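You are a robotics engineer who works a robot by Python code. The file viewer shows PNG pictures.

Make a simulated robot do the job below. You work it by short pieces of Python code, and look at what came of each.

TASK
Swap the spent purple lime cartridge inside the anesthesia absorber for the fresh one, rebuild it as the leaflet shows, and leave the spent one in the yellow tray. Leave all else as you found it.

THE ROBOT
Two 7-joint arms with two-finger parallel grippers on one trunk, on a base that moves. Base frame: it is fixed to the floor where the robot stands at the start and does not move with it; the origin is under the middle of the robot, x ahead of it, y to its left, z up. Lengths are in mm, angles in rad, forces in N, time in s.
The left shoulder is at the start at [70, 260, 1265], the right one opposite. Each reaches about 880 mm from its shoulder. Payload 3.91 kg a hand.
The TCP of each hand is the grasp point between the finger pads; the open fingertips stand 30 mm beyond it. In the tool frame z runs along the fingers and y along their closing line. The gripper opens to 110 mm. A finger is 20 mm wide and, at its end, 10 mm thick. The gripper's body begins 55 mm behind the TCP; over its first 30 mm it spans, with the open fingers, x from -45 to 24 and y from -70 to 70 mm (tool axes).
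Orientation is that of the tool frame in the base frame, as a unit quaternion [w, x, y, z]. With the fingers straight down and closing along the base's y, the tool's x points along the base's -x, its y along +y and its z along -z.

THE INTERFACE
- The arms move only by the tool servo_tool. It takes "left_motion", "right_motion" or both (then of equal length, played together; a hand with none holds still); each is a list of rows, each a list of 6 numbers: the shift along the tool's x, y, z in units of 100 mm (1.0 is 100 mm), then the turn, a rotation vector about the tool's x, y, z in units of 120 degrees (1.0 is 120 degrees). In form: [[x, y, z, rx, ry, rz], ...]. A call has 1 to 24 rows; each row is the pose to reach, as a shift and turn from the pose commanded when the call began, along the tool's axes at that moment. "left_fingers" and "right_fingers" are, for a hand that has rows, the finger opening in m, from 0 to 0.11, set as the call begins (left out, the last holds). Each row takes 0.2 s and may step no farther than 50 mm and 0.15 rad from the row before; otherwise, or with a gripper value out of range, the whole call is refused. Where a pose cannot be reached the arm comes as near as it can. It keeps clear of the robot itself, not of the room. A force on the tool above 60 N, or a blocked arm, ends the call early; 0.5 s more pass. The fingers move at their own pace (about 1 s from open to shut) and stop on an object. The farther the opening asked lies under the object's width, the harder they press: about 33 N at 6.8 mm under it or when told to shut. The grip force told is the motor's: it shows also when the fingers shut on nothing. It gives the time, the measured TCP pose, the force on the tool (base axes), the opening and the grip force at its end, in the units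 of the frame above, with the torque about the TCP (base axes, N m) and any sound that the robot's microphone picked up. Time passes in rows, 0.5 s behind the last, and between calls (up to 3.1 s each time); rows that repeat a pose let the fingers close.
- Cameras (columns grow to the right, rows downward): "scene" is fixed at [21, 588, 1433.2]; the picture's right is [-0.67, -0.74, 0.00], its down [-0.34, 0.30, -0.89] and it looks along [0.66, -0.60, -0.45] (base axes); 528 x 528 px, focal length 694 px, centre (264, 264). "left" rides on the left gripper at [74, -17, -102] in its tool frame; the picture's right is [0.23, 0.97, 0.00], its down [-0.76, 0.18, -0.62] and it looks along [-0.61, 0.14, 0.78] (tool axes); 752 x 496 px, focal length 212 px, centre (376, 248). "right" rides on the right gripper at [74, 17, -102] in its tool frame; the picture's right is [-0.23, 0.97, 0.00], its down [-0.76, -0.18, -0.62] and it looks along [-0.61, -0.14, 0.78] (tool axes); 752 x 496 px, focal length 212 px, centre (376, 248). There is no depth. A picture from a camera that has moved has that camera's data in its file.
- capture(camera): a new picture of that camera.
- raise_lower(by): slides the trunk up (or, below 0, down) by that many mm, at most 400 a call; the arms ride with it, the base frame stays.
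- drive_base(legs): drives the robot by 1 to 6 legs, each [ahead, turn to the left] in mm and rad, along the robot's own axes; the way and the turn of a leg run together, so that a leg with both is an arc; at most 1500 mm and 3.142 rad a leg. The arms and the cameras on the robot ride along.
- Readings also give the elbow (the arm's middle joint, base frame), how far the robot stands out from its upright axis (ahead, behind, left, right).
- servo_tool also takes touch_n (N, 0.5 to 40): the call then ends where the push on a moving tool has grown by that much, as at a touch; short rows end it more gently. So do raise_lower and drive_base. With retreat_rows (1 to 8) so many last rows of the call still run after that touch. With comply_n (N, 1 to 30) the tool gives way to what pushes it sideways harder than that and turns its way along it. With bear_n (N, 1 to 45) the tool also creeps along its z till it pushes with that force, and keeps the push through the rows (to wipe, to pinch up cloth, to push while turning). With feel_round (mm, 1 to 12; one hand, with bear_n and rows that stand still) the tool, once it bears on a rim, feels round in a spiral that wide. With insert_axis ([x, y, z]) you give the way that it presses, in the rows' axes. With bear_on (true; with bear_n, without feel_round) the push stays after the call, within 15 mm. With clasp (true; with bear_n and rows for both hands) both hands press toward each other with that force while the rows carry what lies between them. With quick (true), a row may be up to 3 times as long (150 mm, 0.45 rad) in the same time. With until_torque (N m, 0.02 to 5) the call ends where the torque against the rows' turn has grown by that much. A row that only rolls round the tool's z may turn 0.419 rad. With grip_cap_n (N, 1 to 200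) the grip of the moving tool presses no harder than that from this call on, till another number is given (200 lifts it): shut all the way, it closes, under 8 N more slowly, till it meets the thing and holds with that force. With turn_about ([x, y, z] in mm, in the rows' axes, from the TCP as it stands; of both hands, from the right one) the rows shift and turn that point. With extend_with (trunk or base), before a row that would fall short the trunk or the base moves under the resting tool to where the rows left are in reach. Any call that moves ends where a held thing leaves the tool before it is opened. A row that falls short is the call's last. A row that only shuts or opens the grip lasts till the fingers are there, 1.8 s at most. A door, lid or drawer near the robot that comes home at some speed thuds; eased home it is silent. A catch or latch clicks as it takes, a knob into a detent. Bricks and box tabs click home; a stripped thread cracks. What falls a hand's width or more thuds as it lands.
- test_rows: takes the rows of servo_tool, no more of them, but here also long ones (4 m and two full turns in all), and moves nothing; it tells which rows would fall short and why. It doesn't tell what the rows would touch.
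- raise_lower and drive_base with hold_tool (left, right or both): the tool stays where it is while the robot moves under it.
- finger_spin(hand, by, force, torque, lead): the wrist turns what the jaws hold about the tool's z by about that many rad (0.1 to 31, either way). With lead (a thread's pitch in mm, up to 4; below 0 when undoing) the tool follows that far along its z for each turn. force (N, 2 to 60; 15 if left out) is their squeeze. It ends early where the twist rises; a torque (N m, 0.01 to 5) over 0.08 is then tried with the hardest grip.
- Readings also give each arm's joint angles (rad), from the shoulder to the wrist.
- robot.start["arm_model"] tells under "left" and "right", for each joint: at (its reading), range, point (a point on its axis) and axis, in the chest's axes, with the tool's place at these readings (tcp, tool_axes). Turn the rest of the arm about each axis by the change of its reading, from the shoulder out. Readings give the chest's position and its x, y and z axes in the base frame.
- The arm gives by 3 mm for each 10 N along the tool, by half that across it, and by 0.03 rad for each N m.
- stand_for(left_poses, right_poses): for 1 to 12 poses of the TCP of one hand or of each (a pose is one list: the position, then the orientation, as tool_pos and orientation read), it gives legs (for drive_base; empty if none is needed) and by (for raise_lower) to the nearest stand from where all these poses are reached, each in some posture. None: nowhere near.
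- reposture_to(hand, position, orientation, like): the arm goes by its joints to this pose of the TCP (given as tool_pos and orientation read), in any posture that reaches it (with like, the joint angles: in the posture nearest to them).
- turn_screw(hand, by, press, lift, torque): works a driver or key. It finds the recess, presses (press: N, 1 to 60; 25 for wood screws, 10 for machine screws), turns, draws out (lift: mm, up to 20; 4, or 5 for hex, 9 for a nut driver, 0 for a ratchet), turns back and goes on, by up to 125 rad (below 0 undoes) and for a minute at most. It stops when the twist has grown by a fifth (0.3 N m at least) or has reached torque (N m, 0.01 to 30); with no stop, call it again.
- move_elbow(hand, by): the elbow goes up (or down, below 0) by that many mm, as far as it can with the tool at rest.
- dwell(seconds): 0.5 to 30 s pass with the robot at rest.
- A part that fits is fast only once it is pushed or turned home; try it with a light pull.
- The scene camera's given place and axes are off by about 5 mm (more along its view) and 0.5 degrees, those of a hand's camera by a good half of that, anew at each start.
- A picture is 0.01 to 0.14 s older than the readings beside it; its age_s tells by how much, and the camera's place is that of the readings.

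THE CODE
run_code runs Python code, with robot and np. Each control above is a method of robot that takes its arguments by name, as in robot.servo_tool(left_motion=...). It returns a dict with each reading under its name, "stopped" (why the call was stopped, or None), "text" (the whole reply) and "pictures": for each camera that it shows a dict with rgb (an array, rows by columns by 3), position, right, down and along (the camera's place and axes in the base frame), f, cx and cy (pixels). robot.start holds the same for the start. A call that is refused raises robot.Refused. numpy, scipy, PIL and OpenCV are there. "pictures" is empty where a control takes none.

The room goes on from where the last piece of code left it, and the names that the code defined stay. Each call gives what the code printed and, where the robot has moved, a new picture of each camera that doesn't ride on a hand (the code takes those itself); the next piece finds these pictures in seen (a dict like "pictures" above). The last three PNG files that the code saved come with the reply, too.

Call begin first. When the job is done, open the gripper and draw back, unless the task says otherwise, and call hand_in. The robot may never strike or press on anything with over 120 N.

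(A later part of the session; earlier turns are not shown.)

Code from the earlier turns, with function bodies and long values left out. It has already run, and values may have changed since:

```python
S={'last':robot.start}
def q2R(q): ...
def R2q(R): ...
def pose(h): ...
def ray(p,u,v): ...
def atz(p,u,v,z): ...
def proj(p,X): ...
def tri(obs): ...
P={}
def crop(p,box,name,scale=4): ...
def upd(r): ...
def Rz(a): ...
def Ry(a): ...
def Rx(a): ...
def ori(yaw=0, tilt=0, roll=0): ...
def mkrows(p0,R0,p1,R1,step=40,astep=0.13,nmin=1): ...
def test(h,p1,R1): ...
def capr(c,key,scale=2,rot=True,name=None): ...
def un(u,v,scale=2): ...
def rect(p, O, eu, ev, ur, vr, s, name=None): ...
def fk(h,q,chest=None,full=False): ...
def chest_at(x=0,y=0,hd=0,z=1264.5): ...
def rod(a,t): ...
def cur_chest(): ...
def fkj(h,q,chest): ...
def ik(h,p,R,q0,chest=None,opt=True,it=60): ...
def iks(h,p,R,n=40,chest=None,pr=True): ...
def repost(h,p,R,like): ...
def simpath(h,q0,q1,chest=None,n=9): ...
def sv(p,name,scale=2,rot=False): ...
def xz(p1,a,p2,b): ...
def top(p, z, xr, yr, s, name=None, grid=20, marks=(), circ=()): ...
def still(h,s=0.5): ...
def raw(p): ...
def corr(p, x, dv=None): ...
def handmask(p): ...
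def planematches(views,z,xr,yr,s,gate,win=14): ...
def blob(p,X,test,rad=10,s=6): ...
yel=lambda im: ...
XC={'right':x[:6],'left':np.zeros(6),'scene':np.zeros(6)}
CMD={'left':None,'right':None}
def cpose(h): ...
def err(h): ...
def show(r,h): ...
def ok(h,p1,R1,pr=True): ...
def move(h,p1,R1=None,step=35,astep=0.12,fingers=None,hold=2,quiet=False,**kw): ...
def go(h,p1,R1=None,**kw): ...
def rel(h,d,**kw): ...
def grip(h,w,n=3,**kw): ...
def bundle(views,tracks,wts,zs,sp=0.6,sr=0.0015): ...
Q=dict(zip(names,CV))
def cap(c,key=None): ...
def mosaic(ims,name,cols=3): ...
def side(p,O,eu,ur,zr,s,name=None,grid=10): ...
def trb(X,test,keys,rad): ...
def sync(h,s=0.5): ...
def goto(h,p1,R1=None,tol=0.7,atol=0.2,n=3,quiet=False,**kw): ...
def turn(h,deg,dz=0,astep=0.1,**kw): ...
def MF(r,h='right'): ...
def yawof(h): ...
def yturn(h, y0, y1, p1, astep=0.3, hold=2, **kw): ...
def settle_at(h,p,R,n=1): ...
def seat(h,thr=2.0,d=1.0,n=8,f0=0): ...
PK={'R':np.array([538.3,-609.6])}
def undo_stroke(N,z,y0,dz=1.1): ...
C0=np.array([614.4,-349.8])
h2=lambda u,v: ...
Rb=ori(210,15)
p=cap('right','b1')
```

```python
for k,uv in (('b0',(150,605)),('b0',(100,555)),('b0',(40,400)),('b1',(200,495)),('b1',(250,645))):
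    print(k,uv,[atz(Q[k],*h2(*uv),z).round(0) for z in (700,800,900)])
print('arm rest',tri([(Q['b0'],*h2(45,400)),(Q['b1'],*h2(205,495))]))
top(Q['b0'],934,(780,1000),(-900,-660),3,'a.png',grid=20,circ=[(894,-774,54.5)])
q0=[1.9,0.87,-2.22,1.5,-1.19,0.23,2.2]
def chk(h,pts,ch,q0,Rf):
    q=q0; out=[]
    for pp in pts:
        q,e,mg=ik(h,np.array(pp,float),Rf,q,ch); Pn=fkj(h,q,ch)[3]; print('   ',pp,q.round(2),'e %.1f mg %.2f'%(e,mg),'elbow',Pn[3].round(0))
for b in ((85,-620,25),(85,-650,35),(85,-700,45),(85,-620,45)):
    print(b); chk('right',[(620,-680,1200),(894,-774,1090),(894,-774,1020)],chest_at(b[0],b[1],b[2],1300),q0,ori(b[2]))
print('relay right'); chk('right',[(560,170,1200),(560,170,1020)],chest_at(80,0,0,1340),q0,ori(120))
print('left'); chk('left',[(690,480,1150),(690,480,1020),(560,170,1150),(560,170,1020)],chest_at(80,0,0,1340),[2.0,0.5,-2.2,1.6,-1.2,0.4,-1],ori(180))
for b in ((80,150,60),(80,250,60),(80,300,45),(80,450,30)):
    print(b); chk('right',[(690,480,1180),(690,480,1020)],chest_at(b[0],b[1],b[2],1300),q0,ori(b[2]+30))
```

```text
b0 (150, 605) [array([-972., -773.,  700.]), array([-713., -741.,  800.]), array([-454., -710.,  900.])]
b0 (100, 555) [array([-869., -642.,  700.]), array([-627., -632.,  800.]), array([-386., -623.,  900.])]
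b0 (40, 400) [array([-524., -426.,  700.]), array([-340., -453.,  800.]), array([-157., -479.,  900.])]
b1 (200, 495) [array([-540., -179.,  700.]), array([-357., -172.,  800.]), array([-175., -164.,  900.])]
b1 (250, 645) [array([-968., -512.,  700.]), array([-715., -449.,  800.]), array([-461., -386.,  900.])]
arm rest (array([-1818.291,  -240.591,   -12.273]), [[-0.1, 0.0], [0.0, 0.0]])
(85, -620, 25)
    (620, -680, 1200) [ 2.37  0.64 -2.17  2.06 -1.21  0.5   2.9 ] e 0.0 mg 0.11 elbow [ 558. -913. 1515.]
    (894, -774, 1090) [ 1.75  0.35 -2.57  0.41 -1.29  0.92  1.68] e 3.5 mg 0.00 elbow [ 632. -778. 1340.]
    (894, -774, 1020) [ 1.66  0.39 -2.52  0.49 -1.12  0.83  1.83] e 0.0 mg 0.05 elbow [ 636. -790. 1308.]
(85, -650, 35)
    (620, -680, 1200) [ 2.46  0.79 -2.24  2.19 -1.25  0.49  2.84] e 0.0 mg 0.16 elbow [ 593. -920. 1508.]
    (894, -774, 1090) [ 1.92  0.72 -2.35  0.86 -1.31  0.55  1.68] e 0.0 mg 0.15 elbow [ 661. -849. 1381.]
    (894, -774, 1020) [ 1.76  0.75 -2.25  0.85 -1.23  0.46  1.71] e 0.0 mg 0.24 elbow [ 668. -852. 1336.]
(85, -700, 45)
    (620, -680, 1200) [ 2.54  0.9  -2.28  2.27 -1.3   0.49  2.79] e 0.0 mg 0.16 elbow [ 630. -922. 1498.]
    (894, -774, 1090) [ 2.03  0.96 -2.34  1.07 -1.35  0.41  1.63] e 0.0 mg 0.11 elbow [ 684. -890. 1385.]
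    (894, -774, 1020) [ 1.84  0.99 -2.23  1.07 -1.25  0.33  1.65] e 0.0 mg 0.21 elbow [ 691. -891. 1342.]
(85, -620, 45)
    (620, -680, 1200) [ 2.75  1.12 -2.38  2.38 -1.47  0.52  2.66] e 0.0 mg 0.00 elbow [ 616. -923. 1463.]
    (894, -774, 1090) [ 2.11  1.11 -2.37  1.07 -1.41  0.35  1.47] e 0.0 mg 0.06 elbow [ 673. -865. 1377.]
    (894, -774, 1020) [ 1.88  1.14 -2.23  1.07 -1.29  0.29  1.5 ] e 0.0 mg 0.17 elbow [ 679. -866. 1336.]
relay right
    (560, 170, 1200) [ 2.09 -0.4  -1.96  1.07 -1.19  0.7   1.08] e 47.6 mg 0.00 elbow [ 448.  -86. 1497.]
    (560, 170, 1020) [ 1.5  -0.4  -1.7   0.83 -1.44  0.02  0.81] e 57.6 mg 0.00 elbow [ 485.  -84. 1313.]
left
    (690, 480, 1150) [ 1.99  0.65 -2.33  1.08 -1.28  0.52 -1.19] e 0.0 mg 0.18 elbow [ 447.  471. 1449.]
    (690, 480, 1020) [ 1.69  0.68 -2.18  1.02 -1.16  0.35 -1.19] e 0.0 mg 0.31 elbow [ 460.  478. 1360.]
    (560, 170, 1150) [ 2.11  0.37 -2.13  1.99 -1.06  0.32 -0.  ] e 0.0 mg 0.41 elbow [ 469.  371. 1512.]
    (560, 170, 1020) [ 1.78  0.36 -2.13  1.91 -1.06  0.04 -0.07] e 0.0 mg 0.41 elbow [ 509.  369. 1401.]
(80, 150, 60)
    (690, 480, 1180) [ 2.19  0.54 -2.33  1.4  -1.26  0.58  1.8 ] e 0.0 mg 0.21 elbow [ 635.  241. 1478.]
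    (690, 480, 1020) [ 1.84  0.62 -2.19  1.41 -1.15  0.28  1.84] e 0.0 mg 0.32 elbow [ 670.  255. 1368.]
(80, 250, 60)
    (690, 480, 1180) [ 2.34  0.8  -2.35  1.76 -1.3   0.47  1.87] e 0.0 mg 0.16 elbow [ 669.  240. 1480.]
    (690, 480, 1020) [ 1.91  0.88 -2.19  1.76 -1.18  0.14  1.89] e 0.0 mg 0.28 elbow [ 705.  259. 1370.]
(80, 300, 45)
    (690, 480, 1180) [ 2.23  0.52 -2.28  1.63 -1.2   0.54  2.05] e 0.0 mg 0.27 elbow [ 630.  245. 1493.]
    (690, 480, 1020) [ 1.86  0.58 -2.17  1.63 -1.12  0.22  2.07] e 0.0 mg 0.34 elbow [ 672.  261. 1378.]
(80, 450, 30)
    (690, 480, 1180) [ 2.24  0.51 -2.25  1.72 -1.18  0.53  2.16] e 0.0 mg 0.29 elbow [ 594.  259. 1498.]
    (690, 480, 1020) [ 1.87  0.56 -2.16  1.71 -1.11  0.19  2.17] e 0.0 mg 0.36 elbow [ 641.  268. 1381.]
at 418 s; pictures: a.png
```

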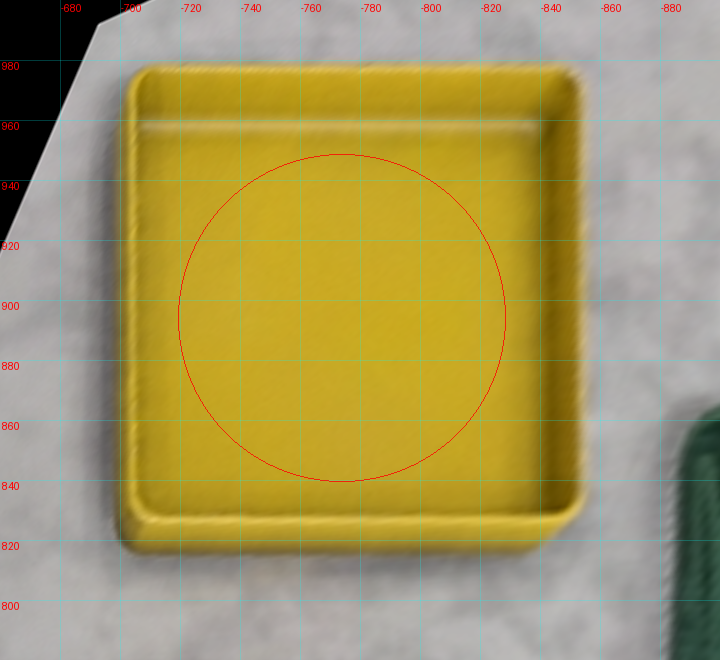

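```python
Q['r1']=corr(P['r1'],XC['right']) if 'cam' in P['r1'] or True else None
for a in [(150,408),(1320,255)]:
    for b in [(1400,27),(1400,10)]: print(a,b,xz(Q['r1'],un(*a),Q['d4'],un(*b)).round(0))
r=go('right',[600,-330,1200],ori(260))
r=yturn('right',260,0,cpose('right')[0],astep=0.3)
r=goto('right',[*C0,1130],ori(0),n=2,fingers=0.056)
r=go('right',[*C0,1090],ori(0),step=8,touch_n=4); assert not r['stopped']
r=goto('right',[*C0,1090],ori(0),n=2)
r=go('right',[*C0,1061],ori(0),step=4,touch_n=4); assert not r['stopped']
p=cap('right','k0'); sv(p,'a.png',rot=True)
```

```text
(150, 408) (1400, 27) [ 774.  -14. 1442.]
(150, 408) (1400, 10) [ 747.  -40. 1438.]
(1320, 255) (1400, 27) [  770. -1382.  1441.]
(1320, 255) (1400, 10) [  744. -1333.  1436.]
right t 419.6  pos [597.2, -329.5, 1202.4] F [-0.1, -1.1, 0.0] T [-0.02, -0.01, -0.01] w 65.4 g 0.0 err [-2.8  0.5  2.4] [-0.18 -0.15  0.1 ]
    >> right_mean force: [0.69, -0.86, -0.04]
right t 423.5  pos [598.7, -331.8, 1201.1] F [0.2, 0.2, -1.1] T [-0.03, 0.03, 0.0] w 65.4 g 0.1 err [-1.3 -1.8  1.1] [-0.11  0.11  0.  ]
    >> right_mean force: [0.08, -0.04, 0.49]
right t 427.0  pos [615.5, -349.7, 1129.3] F [-0.3, -0.6, 0.1] T [0.01, 0.0, -0.01] w 55.7 g 0.1 err [ 1.1  0.1 -0.7] [-0.11  0.11  0.  ]
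    >> right_mean force: [0.03, 0.14, 0.22]
right t 429.2  pos [615.6, -350.4, 1091.3] F [0.1, 0.1, 0.0] T [-0.01, 0.0, 0.0] w 55.7 g 0.2 err [ 1.2 -0.6  1.3] [-0.11  0.11  0.  ]
    >> right_mean force: [0.09, -0.35, -0.17]
right t 432.1  pos [614.2, -352.1, 1090.3] F [0.7, 0.2, 0.1] T [0.03, 0.01, 0.0] w 55.7 g 0.1 err [-0.2 -2.3  0.3] [-0.11  0.11 -0.11]
    >> right_mean force: [-0.32, -0.11, 0.23]
right t 434.3  pos [615.3, -349.8, 1060.0] F [0.5, -0.2, -0.9] T [0.02, -0.01, -0.01] w 55.7 g 0.0 err [ 0.9  0.  -1. ] [-0.11  0.11 -0.11]
    >> right_mean force: [0.08, -0.1, 0.25]
at 434 s; pictures: scene, a.png
```

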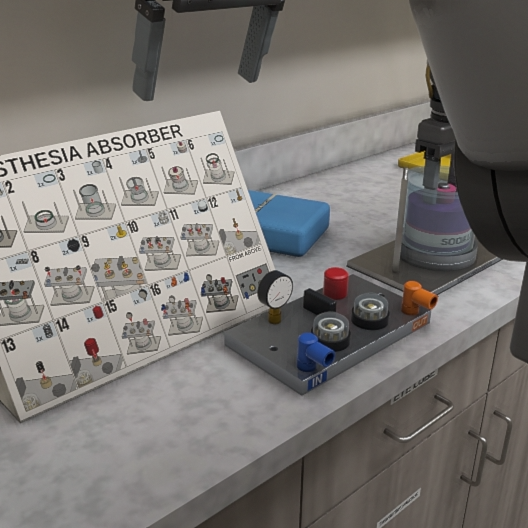

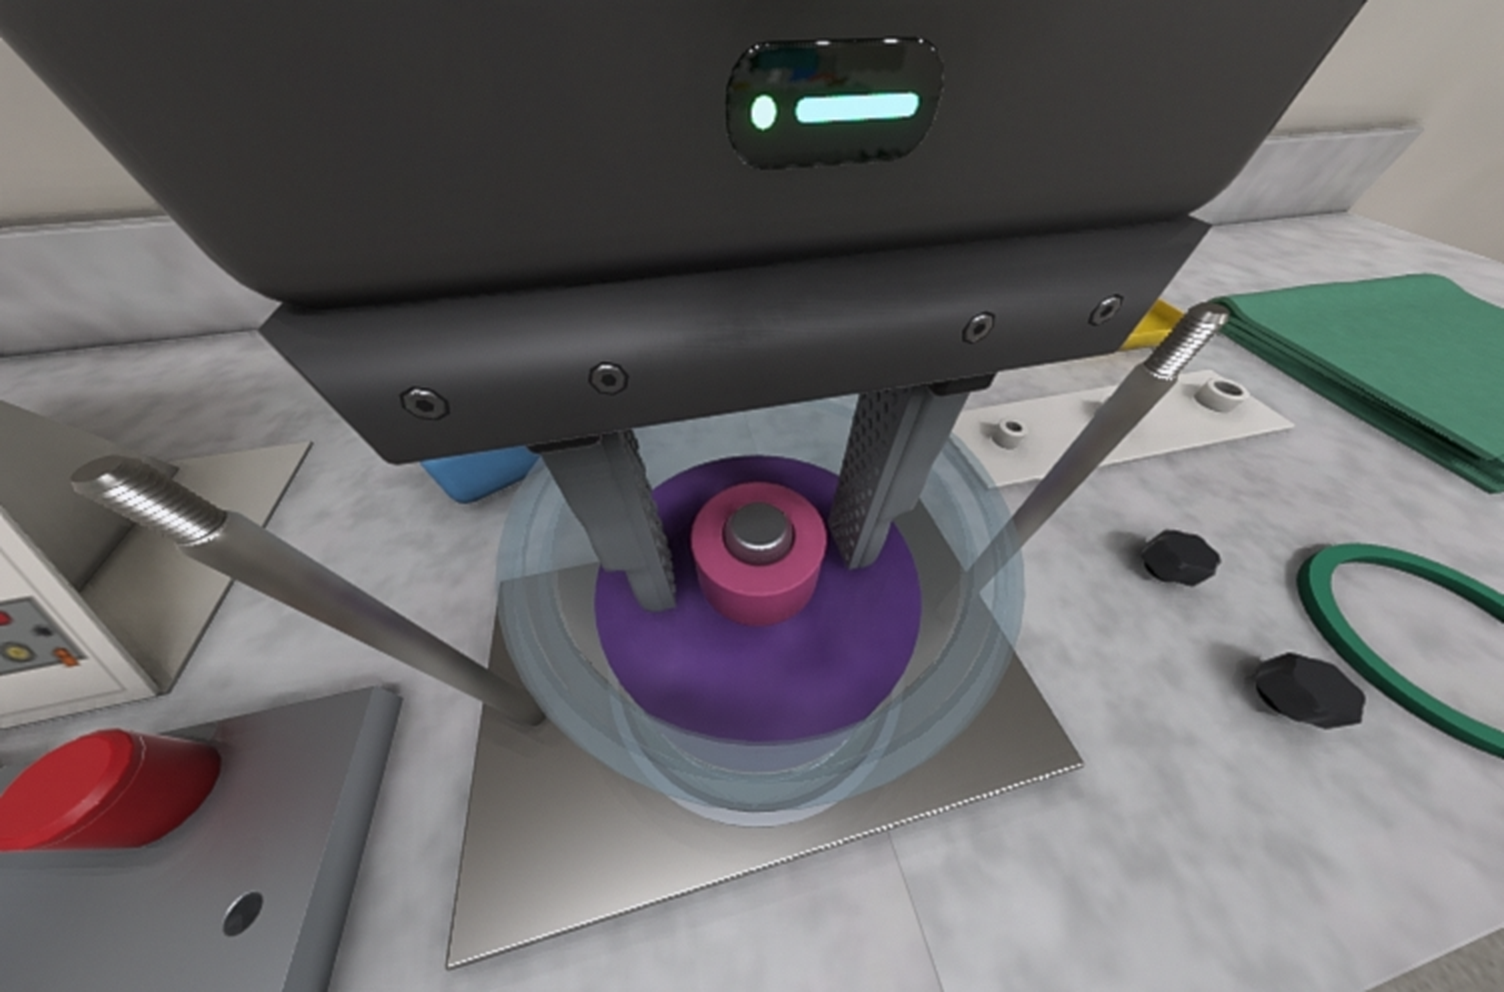

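```python
r=grip('right',0.0,n=6); KG=pose('right'); print(KG)
p=cap('right','k1')
for i in range(4):
    r=rel('right',[0,0,3 if i<2 else 12],hold=3,step=3)
    if np.linalg.norm(MF(r))>15: break
p=cap('right','k2'); sv(p,'a.png',rot=True)
```

```text
right t 436.3  pos [615.8, -351.0, 1060.9] F [0.2, -0.7, 1.0] T [0.01, 0.0, 0.03] w 38.5 g 32.6 err [ 1.4 -1.2 -0.1] [-0.11  0.11 -0.11]
    >> right_mean force: [-0.2, -0.05, 0.17]
(array([ 615.8, -351. , 1060.9]), array([[-1.   ,  0.002, -0.002],
       [ 0.002,  1.   , -0.002],
       [ 0.002, -0.002, -1.   ]]))
right t 437.5  pos [615.4, -349.9, 1062.6] F [0.0, 0.5, -5.8] T [-0.01, 0.0, -0.03] w 38.5 g 33.0 err [ 1.  -0.1 -1.4] [-0.11  0.23 -0.11]
    >> right_mean force: [-0.1, 0.12, -5.47]
right t 438.4  pos [616.1, -351.3, 1065.8] F [-0.4, -1.2, -5.3] T [-0.02, 0.0, 0.0] w 38.5 g 33.2 err [ 1.7 -1.5 -1.2] [-0.11  0.23 -0.11]
    >> right_mean force: [-0.23, 0.17, -5.41]
right t 440.3  pos [615.1, -350.7, 1078.8] F [0.0, 0.4, -5.0] T [0.0, -0.03, 0.0] w 38.5 g 33.4 err [ 0.7 -0.9 -0.2] [-0.11  0.23 -0.11]
    >> right_mean force: [-0.1, 0.06, -5.33]
right t 441.8  pos [614.9, -351.3, 1091.7] F [-0.8, 0.1, -5.2] T [0.04, -0.01, 0.0] w 38.5 g 32.8 err [ 0.5 -1.5  0.7] [-0.11  0.23 -0.11]
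    >> right_mean force: [0.03, -0.31, -5.45]
at 442 s; pictures: scene, a.png
```

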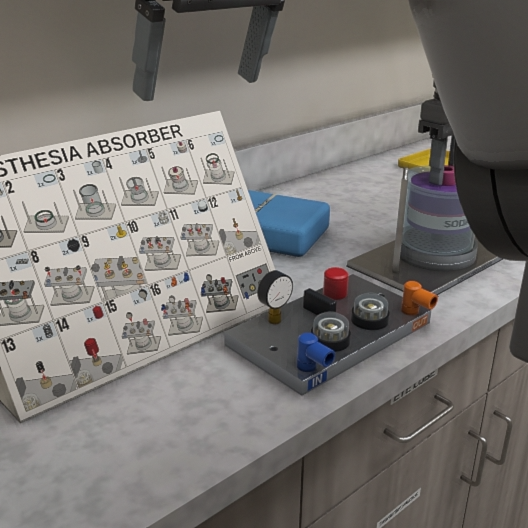

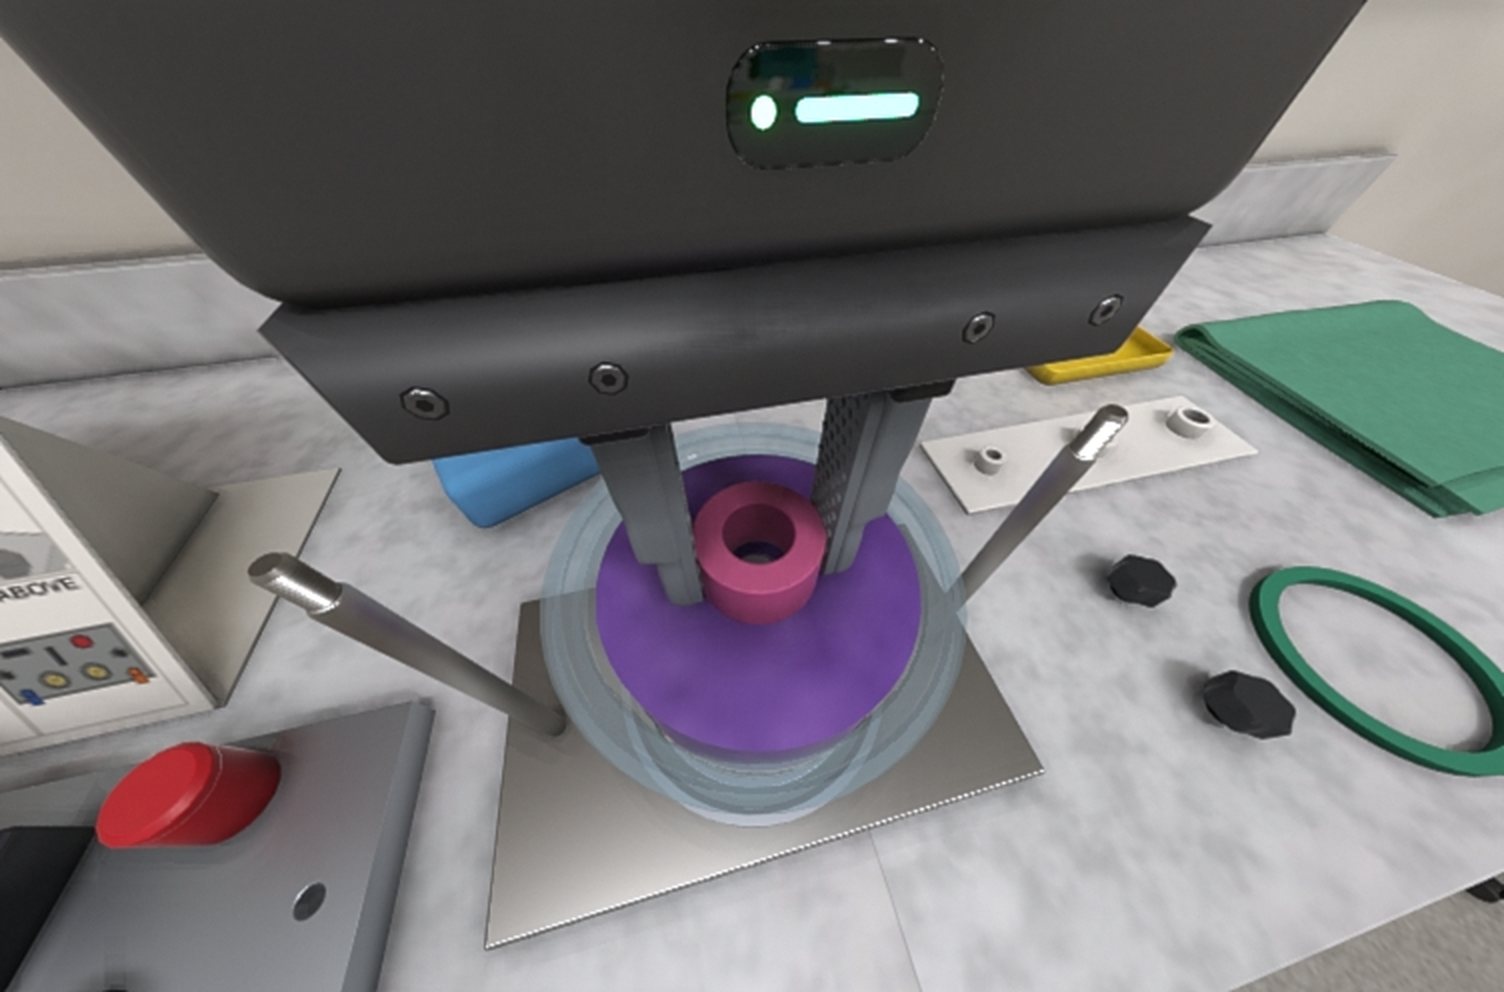

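```python
for i in range(4):
    r=rel('right',[0,0,25],hold=3,step=5,touch_n=4)
    if r['stopped']: break
    p=cap('right','k%d'%(3+i))
if not r['stopped']:
    r=rel('right',[0,0,55],step=15)
    p=cap('right','k7'); sv(p,'a.png',rot=True)
    s=cap('scene','s_empty'); crop(s,(340,60,528,310),'b.png',5)
```

```text
right t 443.6  pos [614.5, -350.7, 1115.6] F [0.3, -0.9, -5.7] T [0.01, -0.06, 0.02] w 38.5 g 32.7 err [ 0.1 -0.9 -0.4] [-0.11  0.23 -0.11]
    >> right_mean force: [-0.12, -0.48, -5.49]
right t 445.4  pos [615.0, -350.6, 1139.7] F [-0.9, 1.0, -6.2] T [0.0, -0.03, -0.02] w 38.5 g 32.6 err [ 0.6 -0.8 -1.3] [-0.11  0.23 -0.11]
    >> right_mean force: [0.03, 0.1, -5.1]
right t 447.2  pos [615.6, -348.2, 1165.4] F [-0.5, -0.5, -5.1] T [-0.03, 0.0, -0.01] w 38.5 g 32.9 err [ 1.2  1.6 -0.6] [-0.11  0.23 -0.11]
    >> right_mean force: [0.14, -0.1, -5.41]
right t 449.0  pos [614.8, -350.3, 1191.2] F [0.4, -0.6, -5.0] T [0.0, 0.03, 0.0] w 38.5 g 33.2 err [ 0.4 -0.5  0.2] [-0.11  0.23 -0.11]
    >> right_mean force: [0.39, -0.05, -5.33]
right t 450.6  pos [614.8, -350.3, 1246.7] F [0.3, 0.0, -6.1] T [0.01, -0.02, -0.02] w 38.5 g 33.4 err [ 0.4 -0.5  0.7] [-0.11  0.23 -0.11]
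    >> right_mean force: [0.2, -0.2, -5.49]
at 451 s; pictures: scene, a.png, b.png
```

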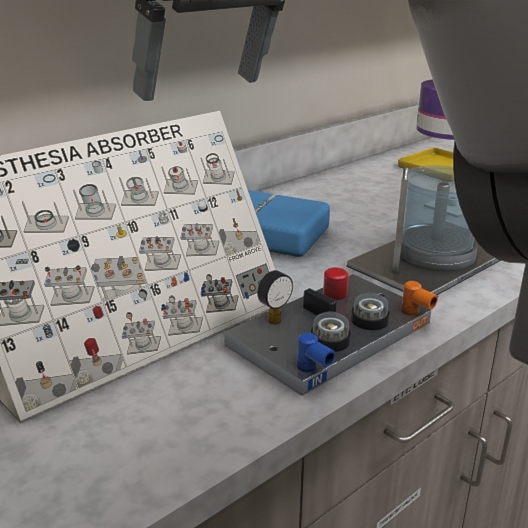

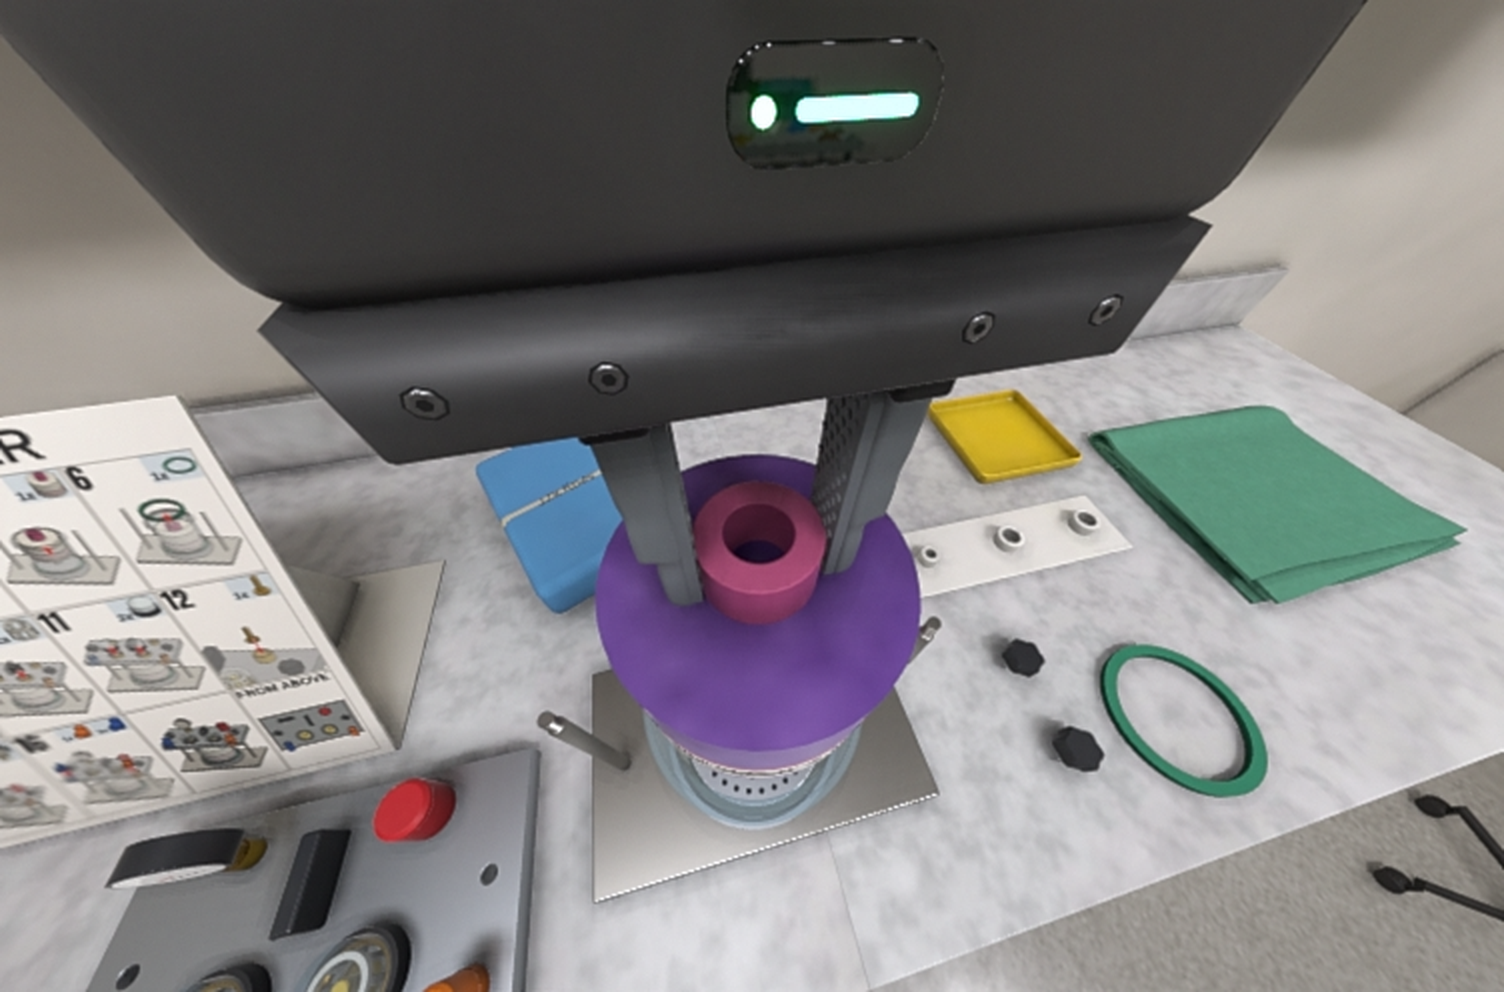

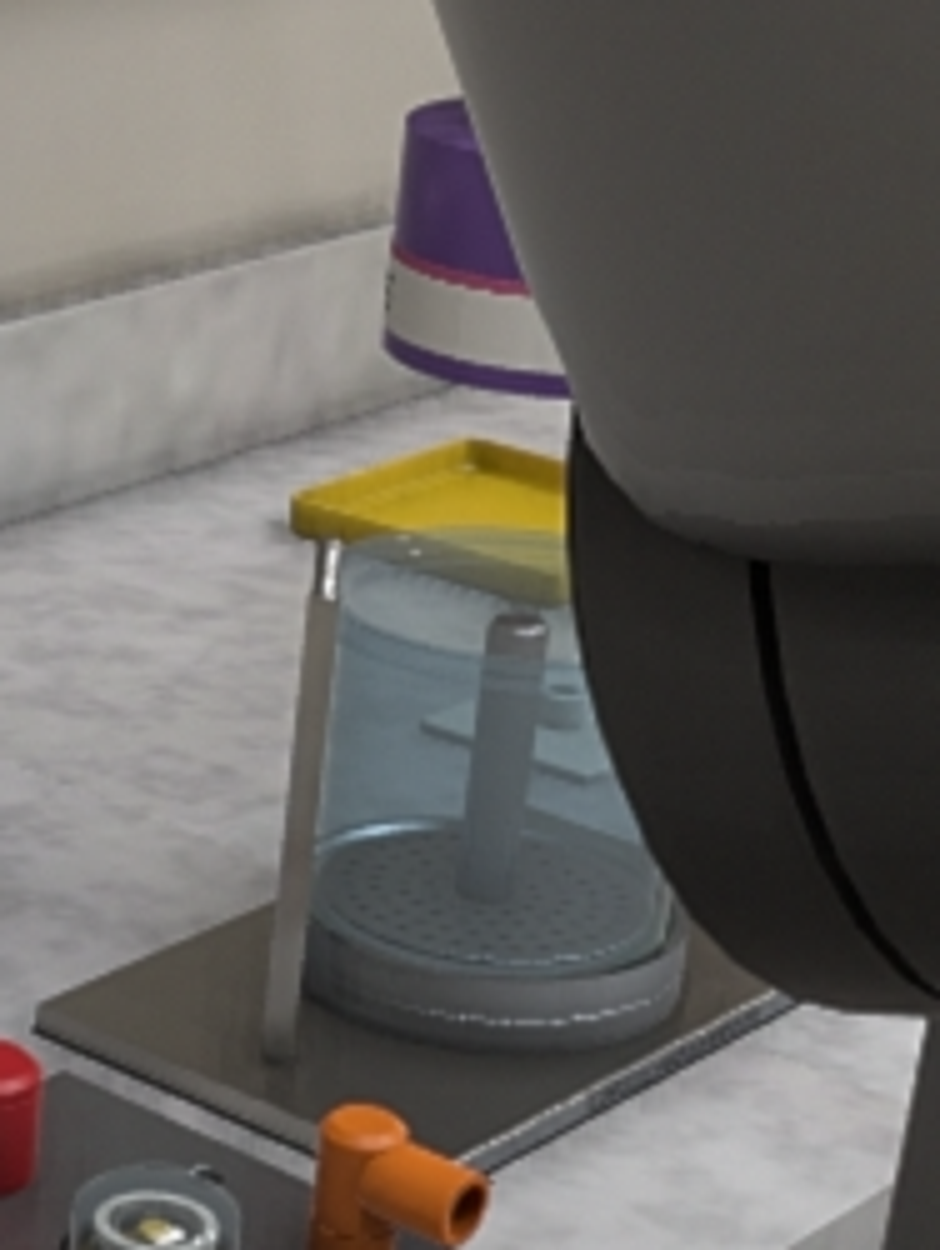

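```python
r=go('right',[545,-330,1245],ori(0),step=20)
def drive(legs,**kw):
    r=upd(robot.drive_base(legs=legs,**kw)); CMD['left']=CMD['right']=None
    print('base',r['robot x, y, heading'],'stop',r['stopped'],'out',r['stands out']); show(r,'right'); return r
r=drive([[0,-np.pi/2]])
p=cap('right','m0'); sv(p,'a.png',rot=True); p=cap('left','m1'); sv(p,'b.png',rot=True)
```

```text
right t 452.0  pos [546.1, -330.2, 1245.5] F [-0.4, 0.3, -5.0] T [-0.02, 0.01, 0.0] w 38.5 g 33.2 err [ 1.1 -0.2  0.5] [-0.11  0.23 -0.11]
    >> right_mean force: [-0.45, 0.1, -5.51]
base [76.5, 1.8, -1.616] stop None out [519.0, 284.0, 427.0, 575.0]
right t 456.7  pos [-272.9, -451.9, 1246.4] F [-1.0, 1.2, -6.6] T [-0.01, -0.01, -0.02] w 38.5 g 33.4
at 457 s; pictures: scene, a.png, b.png
```

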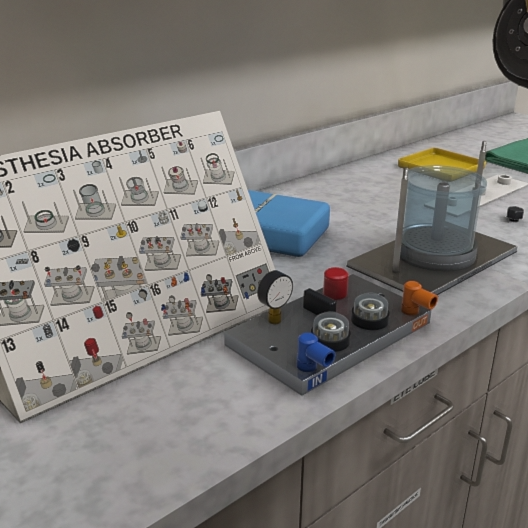

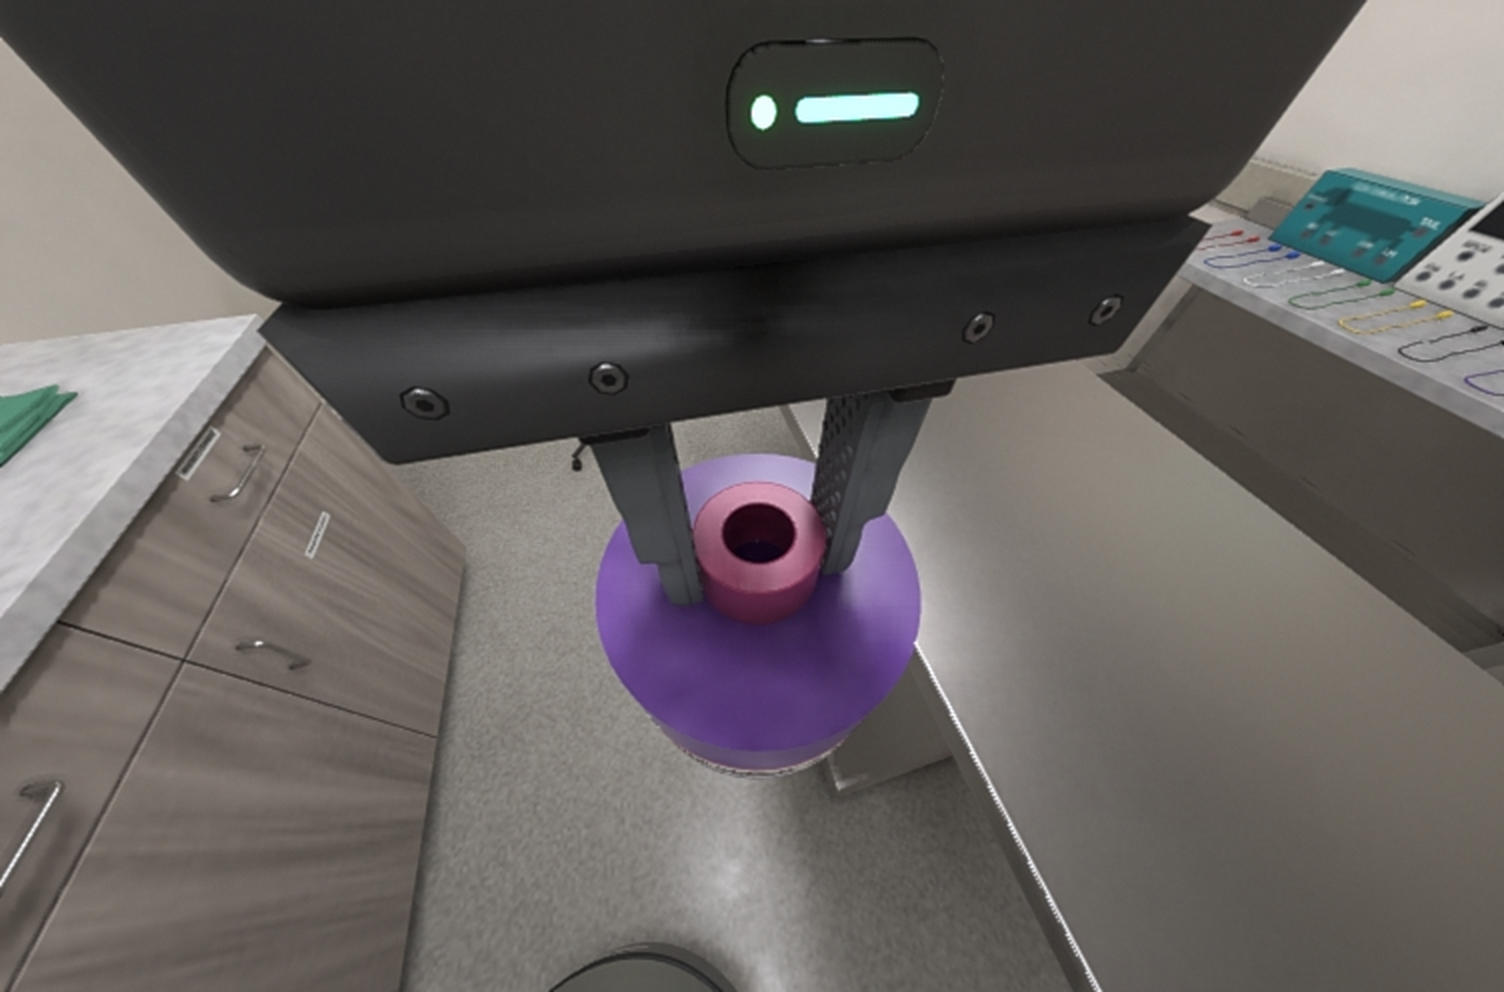

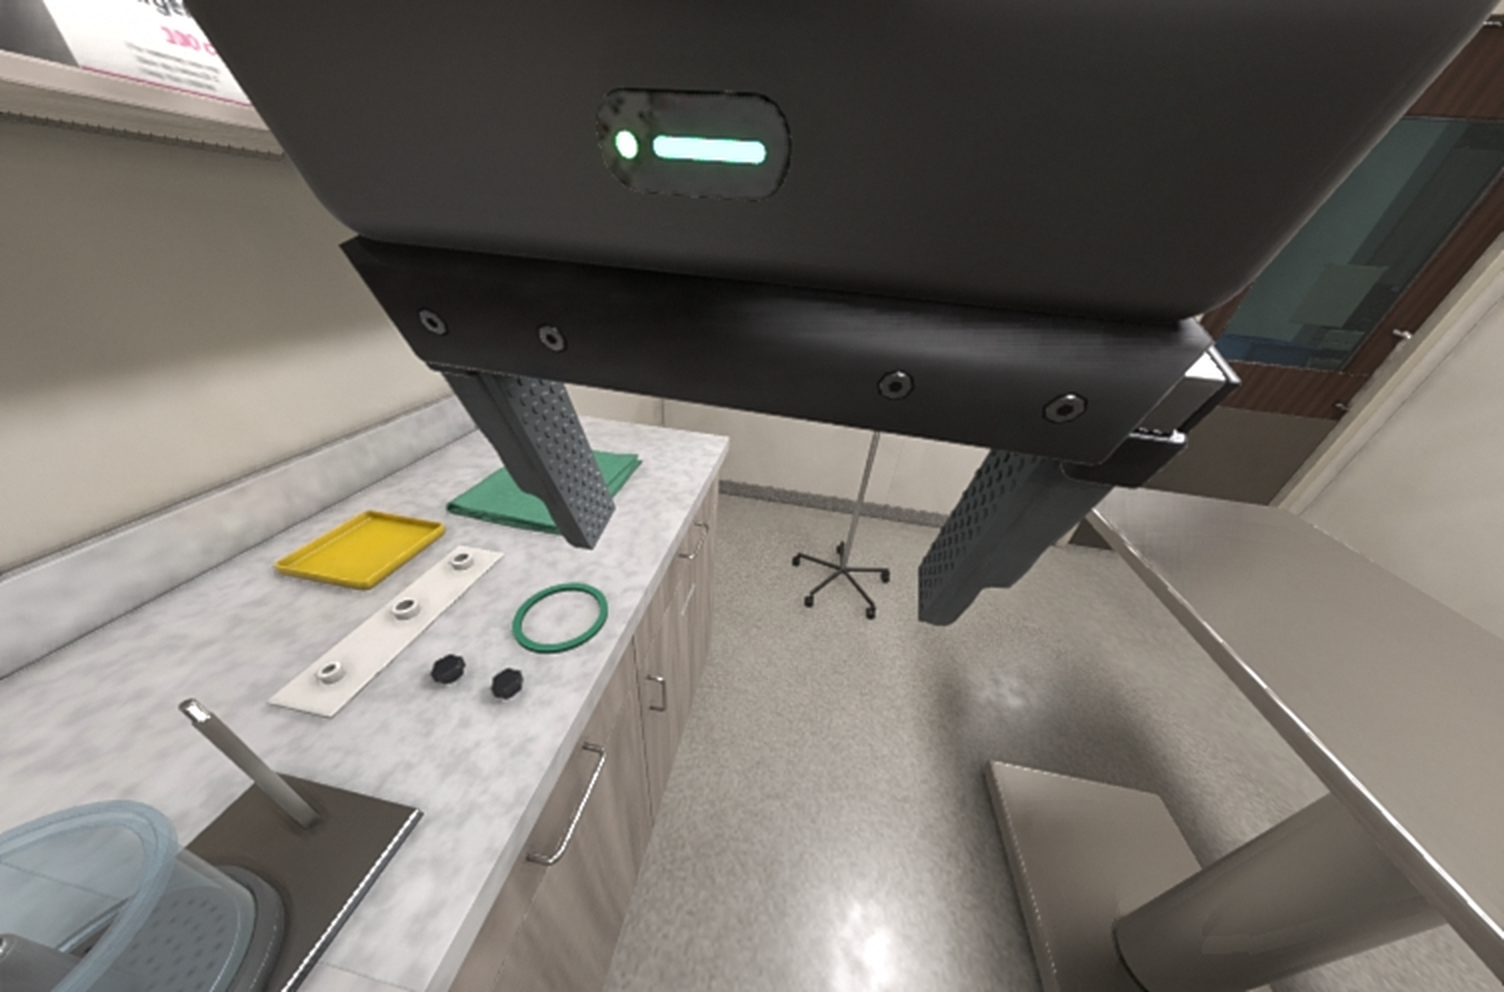

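```python
r=drive([[0,0.06]])
r=drive([[650,0]])
hd=r['robot x, y, heading'][2]
r=drive([[0,(0.0-hd)*0.97]])
p=cap('right','m0'); sv(p,'a.png',rot=True)
print(r['right_elbow'],r['left_elbow'],r['left_tool_pos'])
```

```text
base [81.1, -1.6, -1.556] stop None out [519.0, 284.0, 429.0, 573.0]
right t 458.2  pos [-243.7, -472.0, 1246.9] F [-0.4, -0.3, -5.4] T [0.0, 0.01, 0.02] w 38.5 g 33.1 
base [90.5, -665.8, -1.547] stop None out [522.0, 284.0, 427.0, 575.0]
right t 461.7  pos [-231.6, -1142.8, 1244.9] F [-0.1, -0.6, -5.4] T [-0.03, 0.0, 0.02] w 38.5 g 33.0 
base [89.9, -662.8, -0.048] stop None out [519.0, 284.0, 427.0, 576.0]
right t 465.9  pos [541.7, -1017.8, 1246.7] F [0.2, -0.9, -4.8] T [-0.01, -0.03, 0.01] w 38.5 g 32.9 
[357.3, -1173.4, 1540.6] [310.4, -322.2, 1679.7] [550.4, -489.3, 1328.8]
at 466 s; pictures: scene, a.png
```

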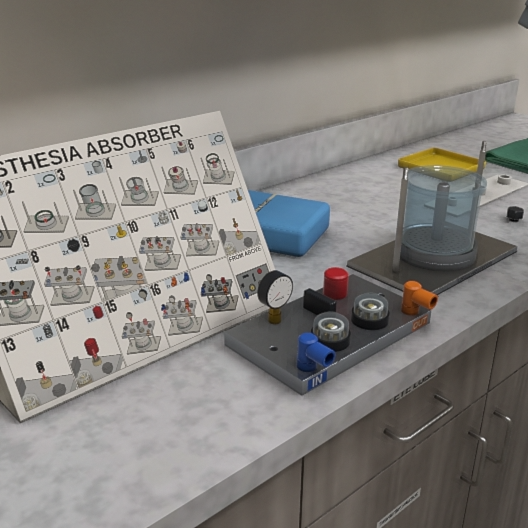

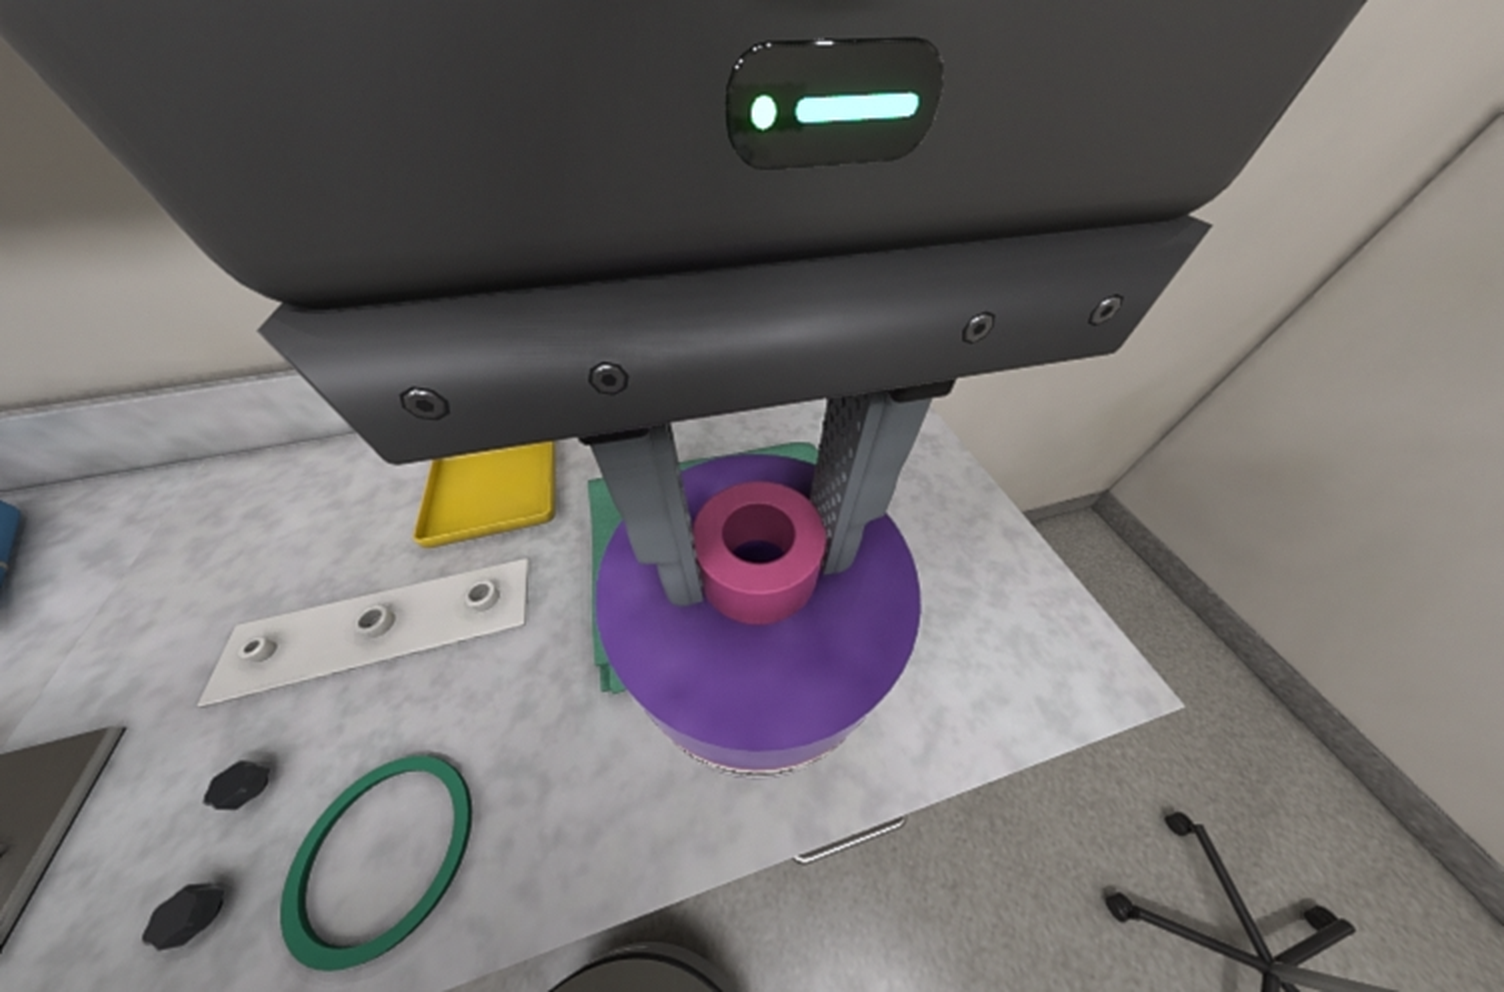

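```python
r=upd(robot.raise_lower(by=-55)); CMD['left']=CMD['right']=None
r=rel('right',[0,0,-100],step=20)
r=drive([[0,0.048+np.radians(35)]])
still('right',1.5); print(S['last']['right_elbow'],S['last']['right_joint angles'],S['last']['chest position'])
p=cap('right','m2'); sv(p,'a.png',rot=True)
top(p,936,(780,1000),(-900,-660),3,'b.png',grid=20,circ=[(896,-775,54.5)])
top(Q['b0'],936,(780,1000),(-900,-660),3,'c.png',grid=20,circ=[(896,-775,54.5)]);
```

```text
right t 469.4  pos [541.2, -1017.2, 1088.4] F [0.0, -1.0, -5.7] T [0.0, -0.05, 0.01] w 38.5 g 33.4 err [-0.1 -0.1 -2.7] [0. 0. 0.]
    >> right_mean force: [0.29, 0.02, -6.06]
base [85.2, -663.5, 0.607] stop None out [516.0, 284.0, 426.0, 587.0]
right t 471.8  pos [661.2, -671.2, 1089.0] F [0.1, -0.3, -5.7] T [0.01, 0.01, -0.03] w 38.5 g 33.1 
[643.1, -896.3, 1428.0] [2.15, 0.77, -2.206, 2.058, -1.201, 0.264, 2.775] [90.3, -666.9, 1286.5]
at 473 s; pictures: scene, a.png, b.png, c.png
```

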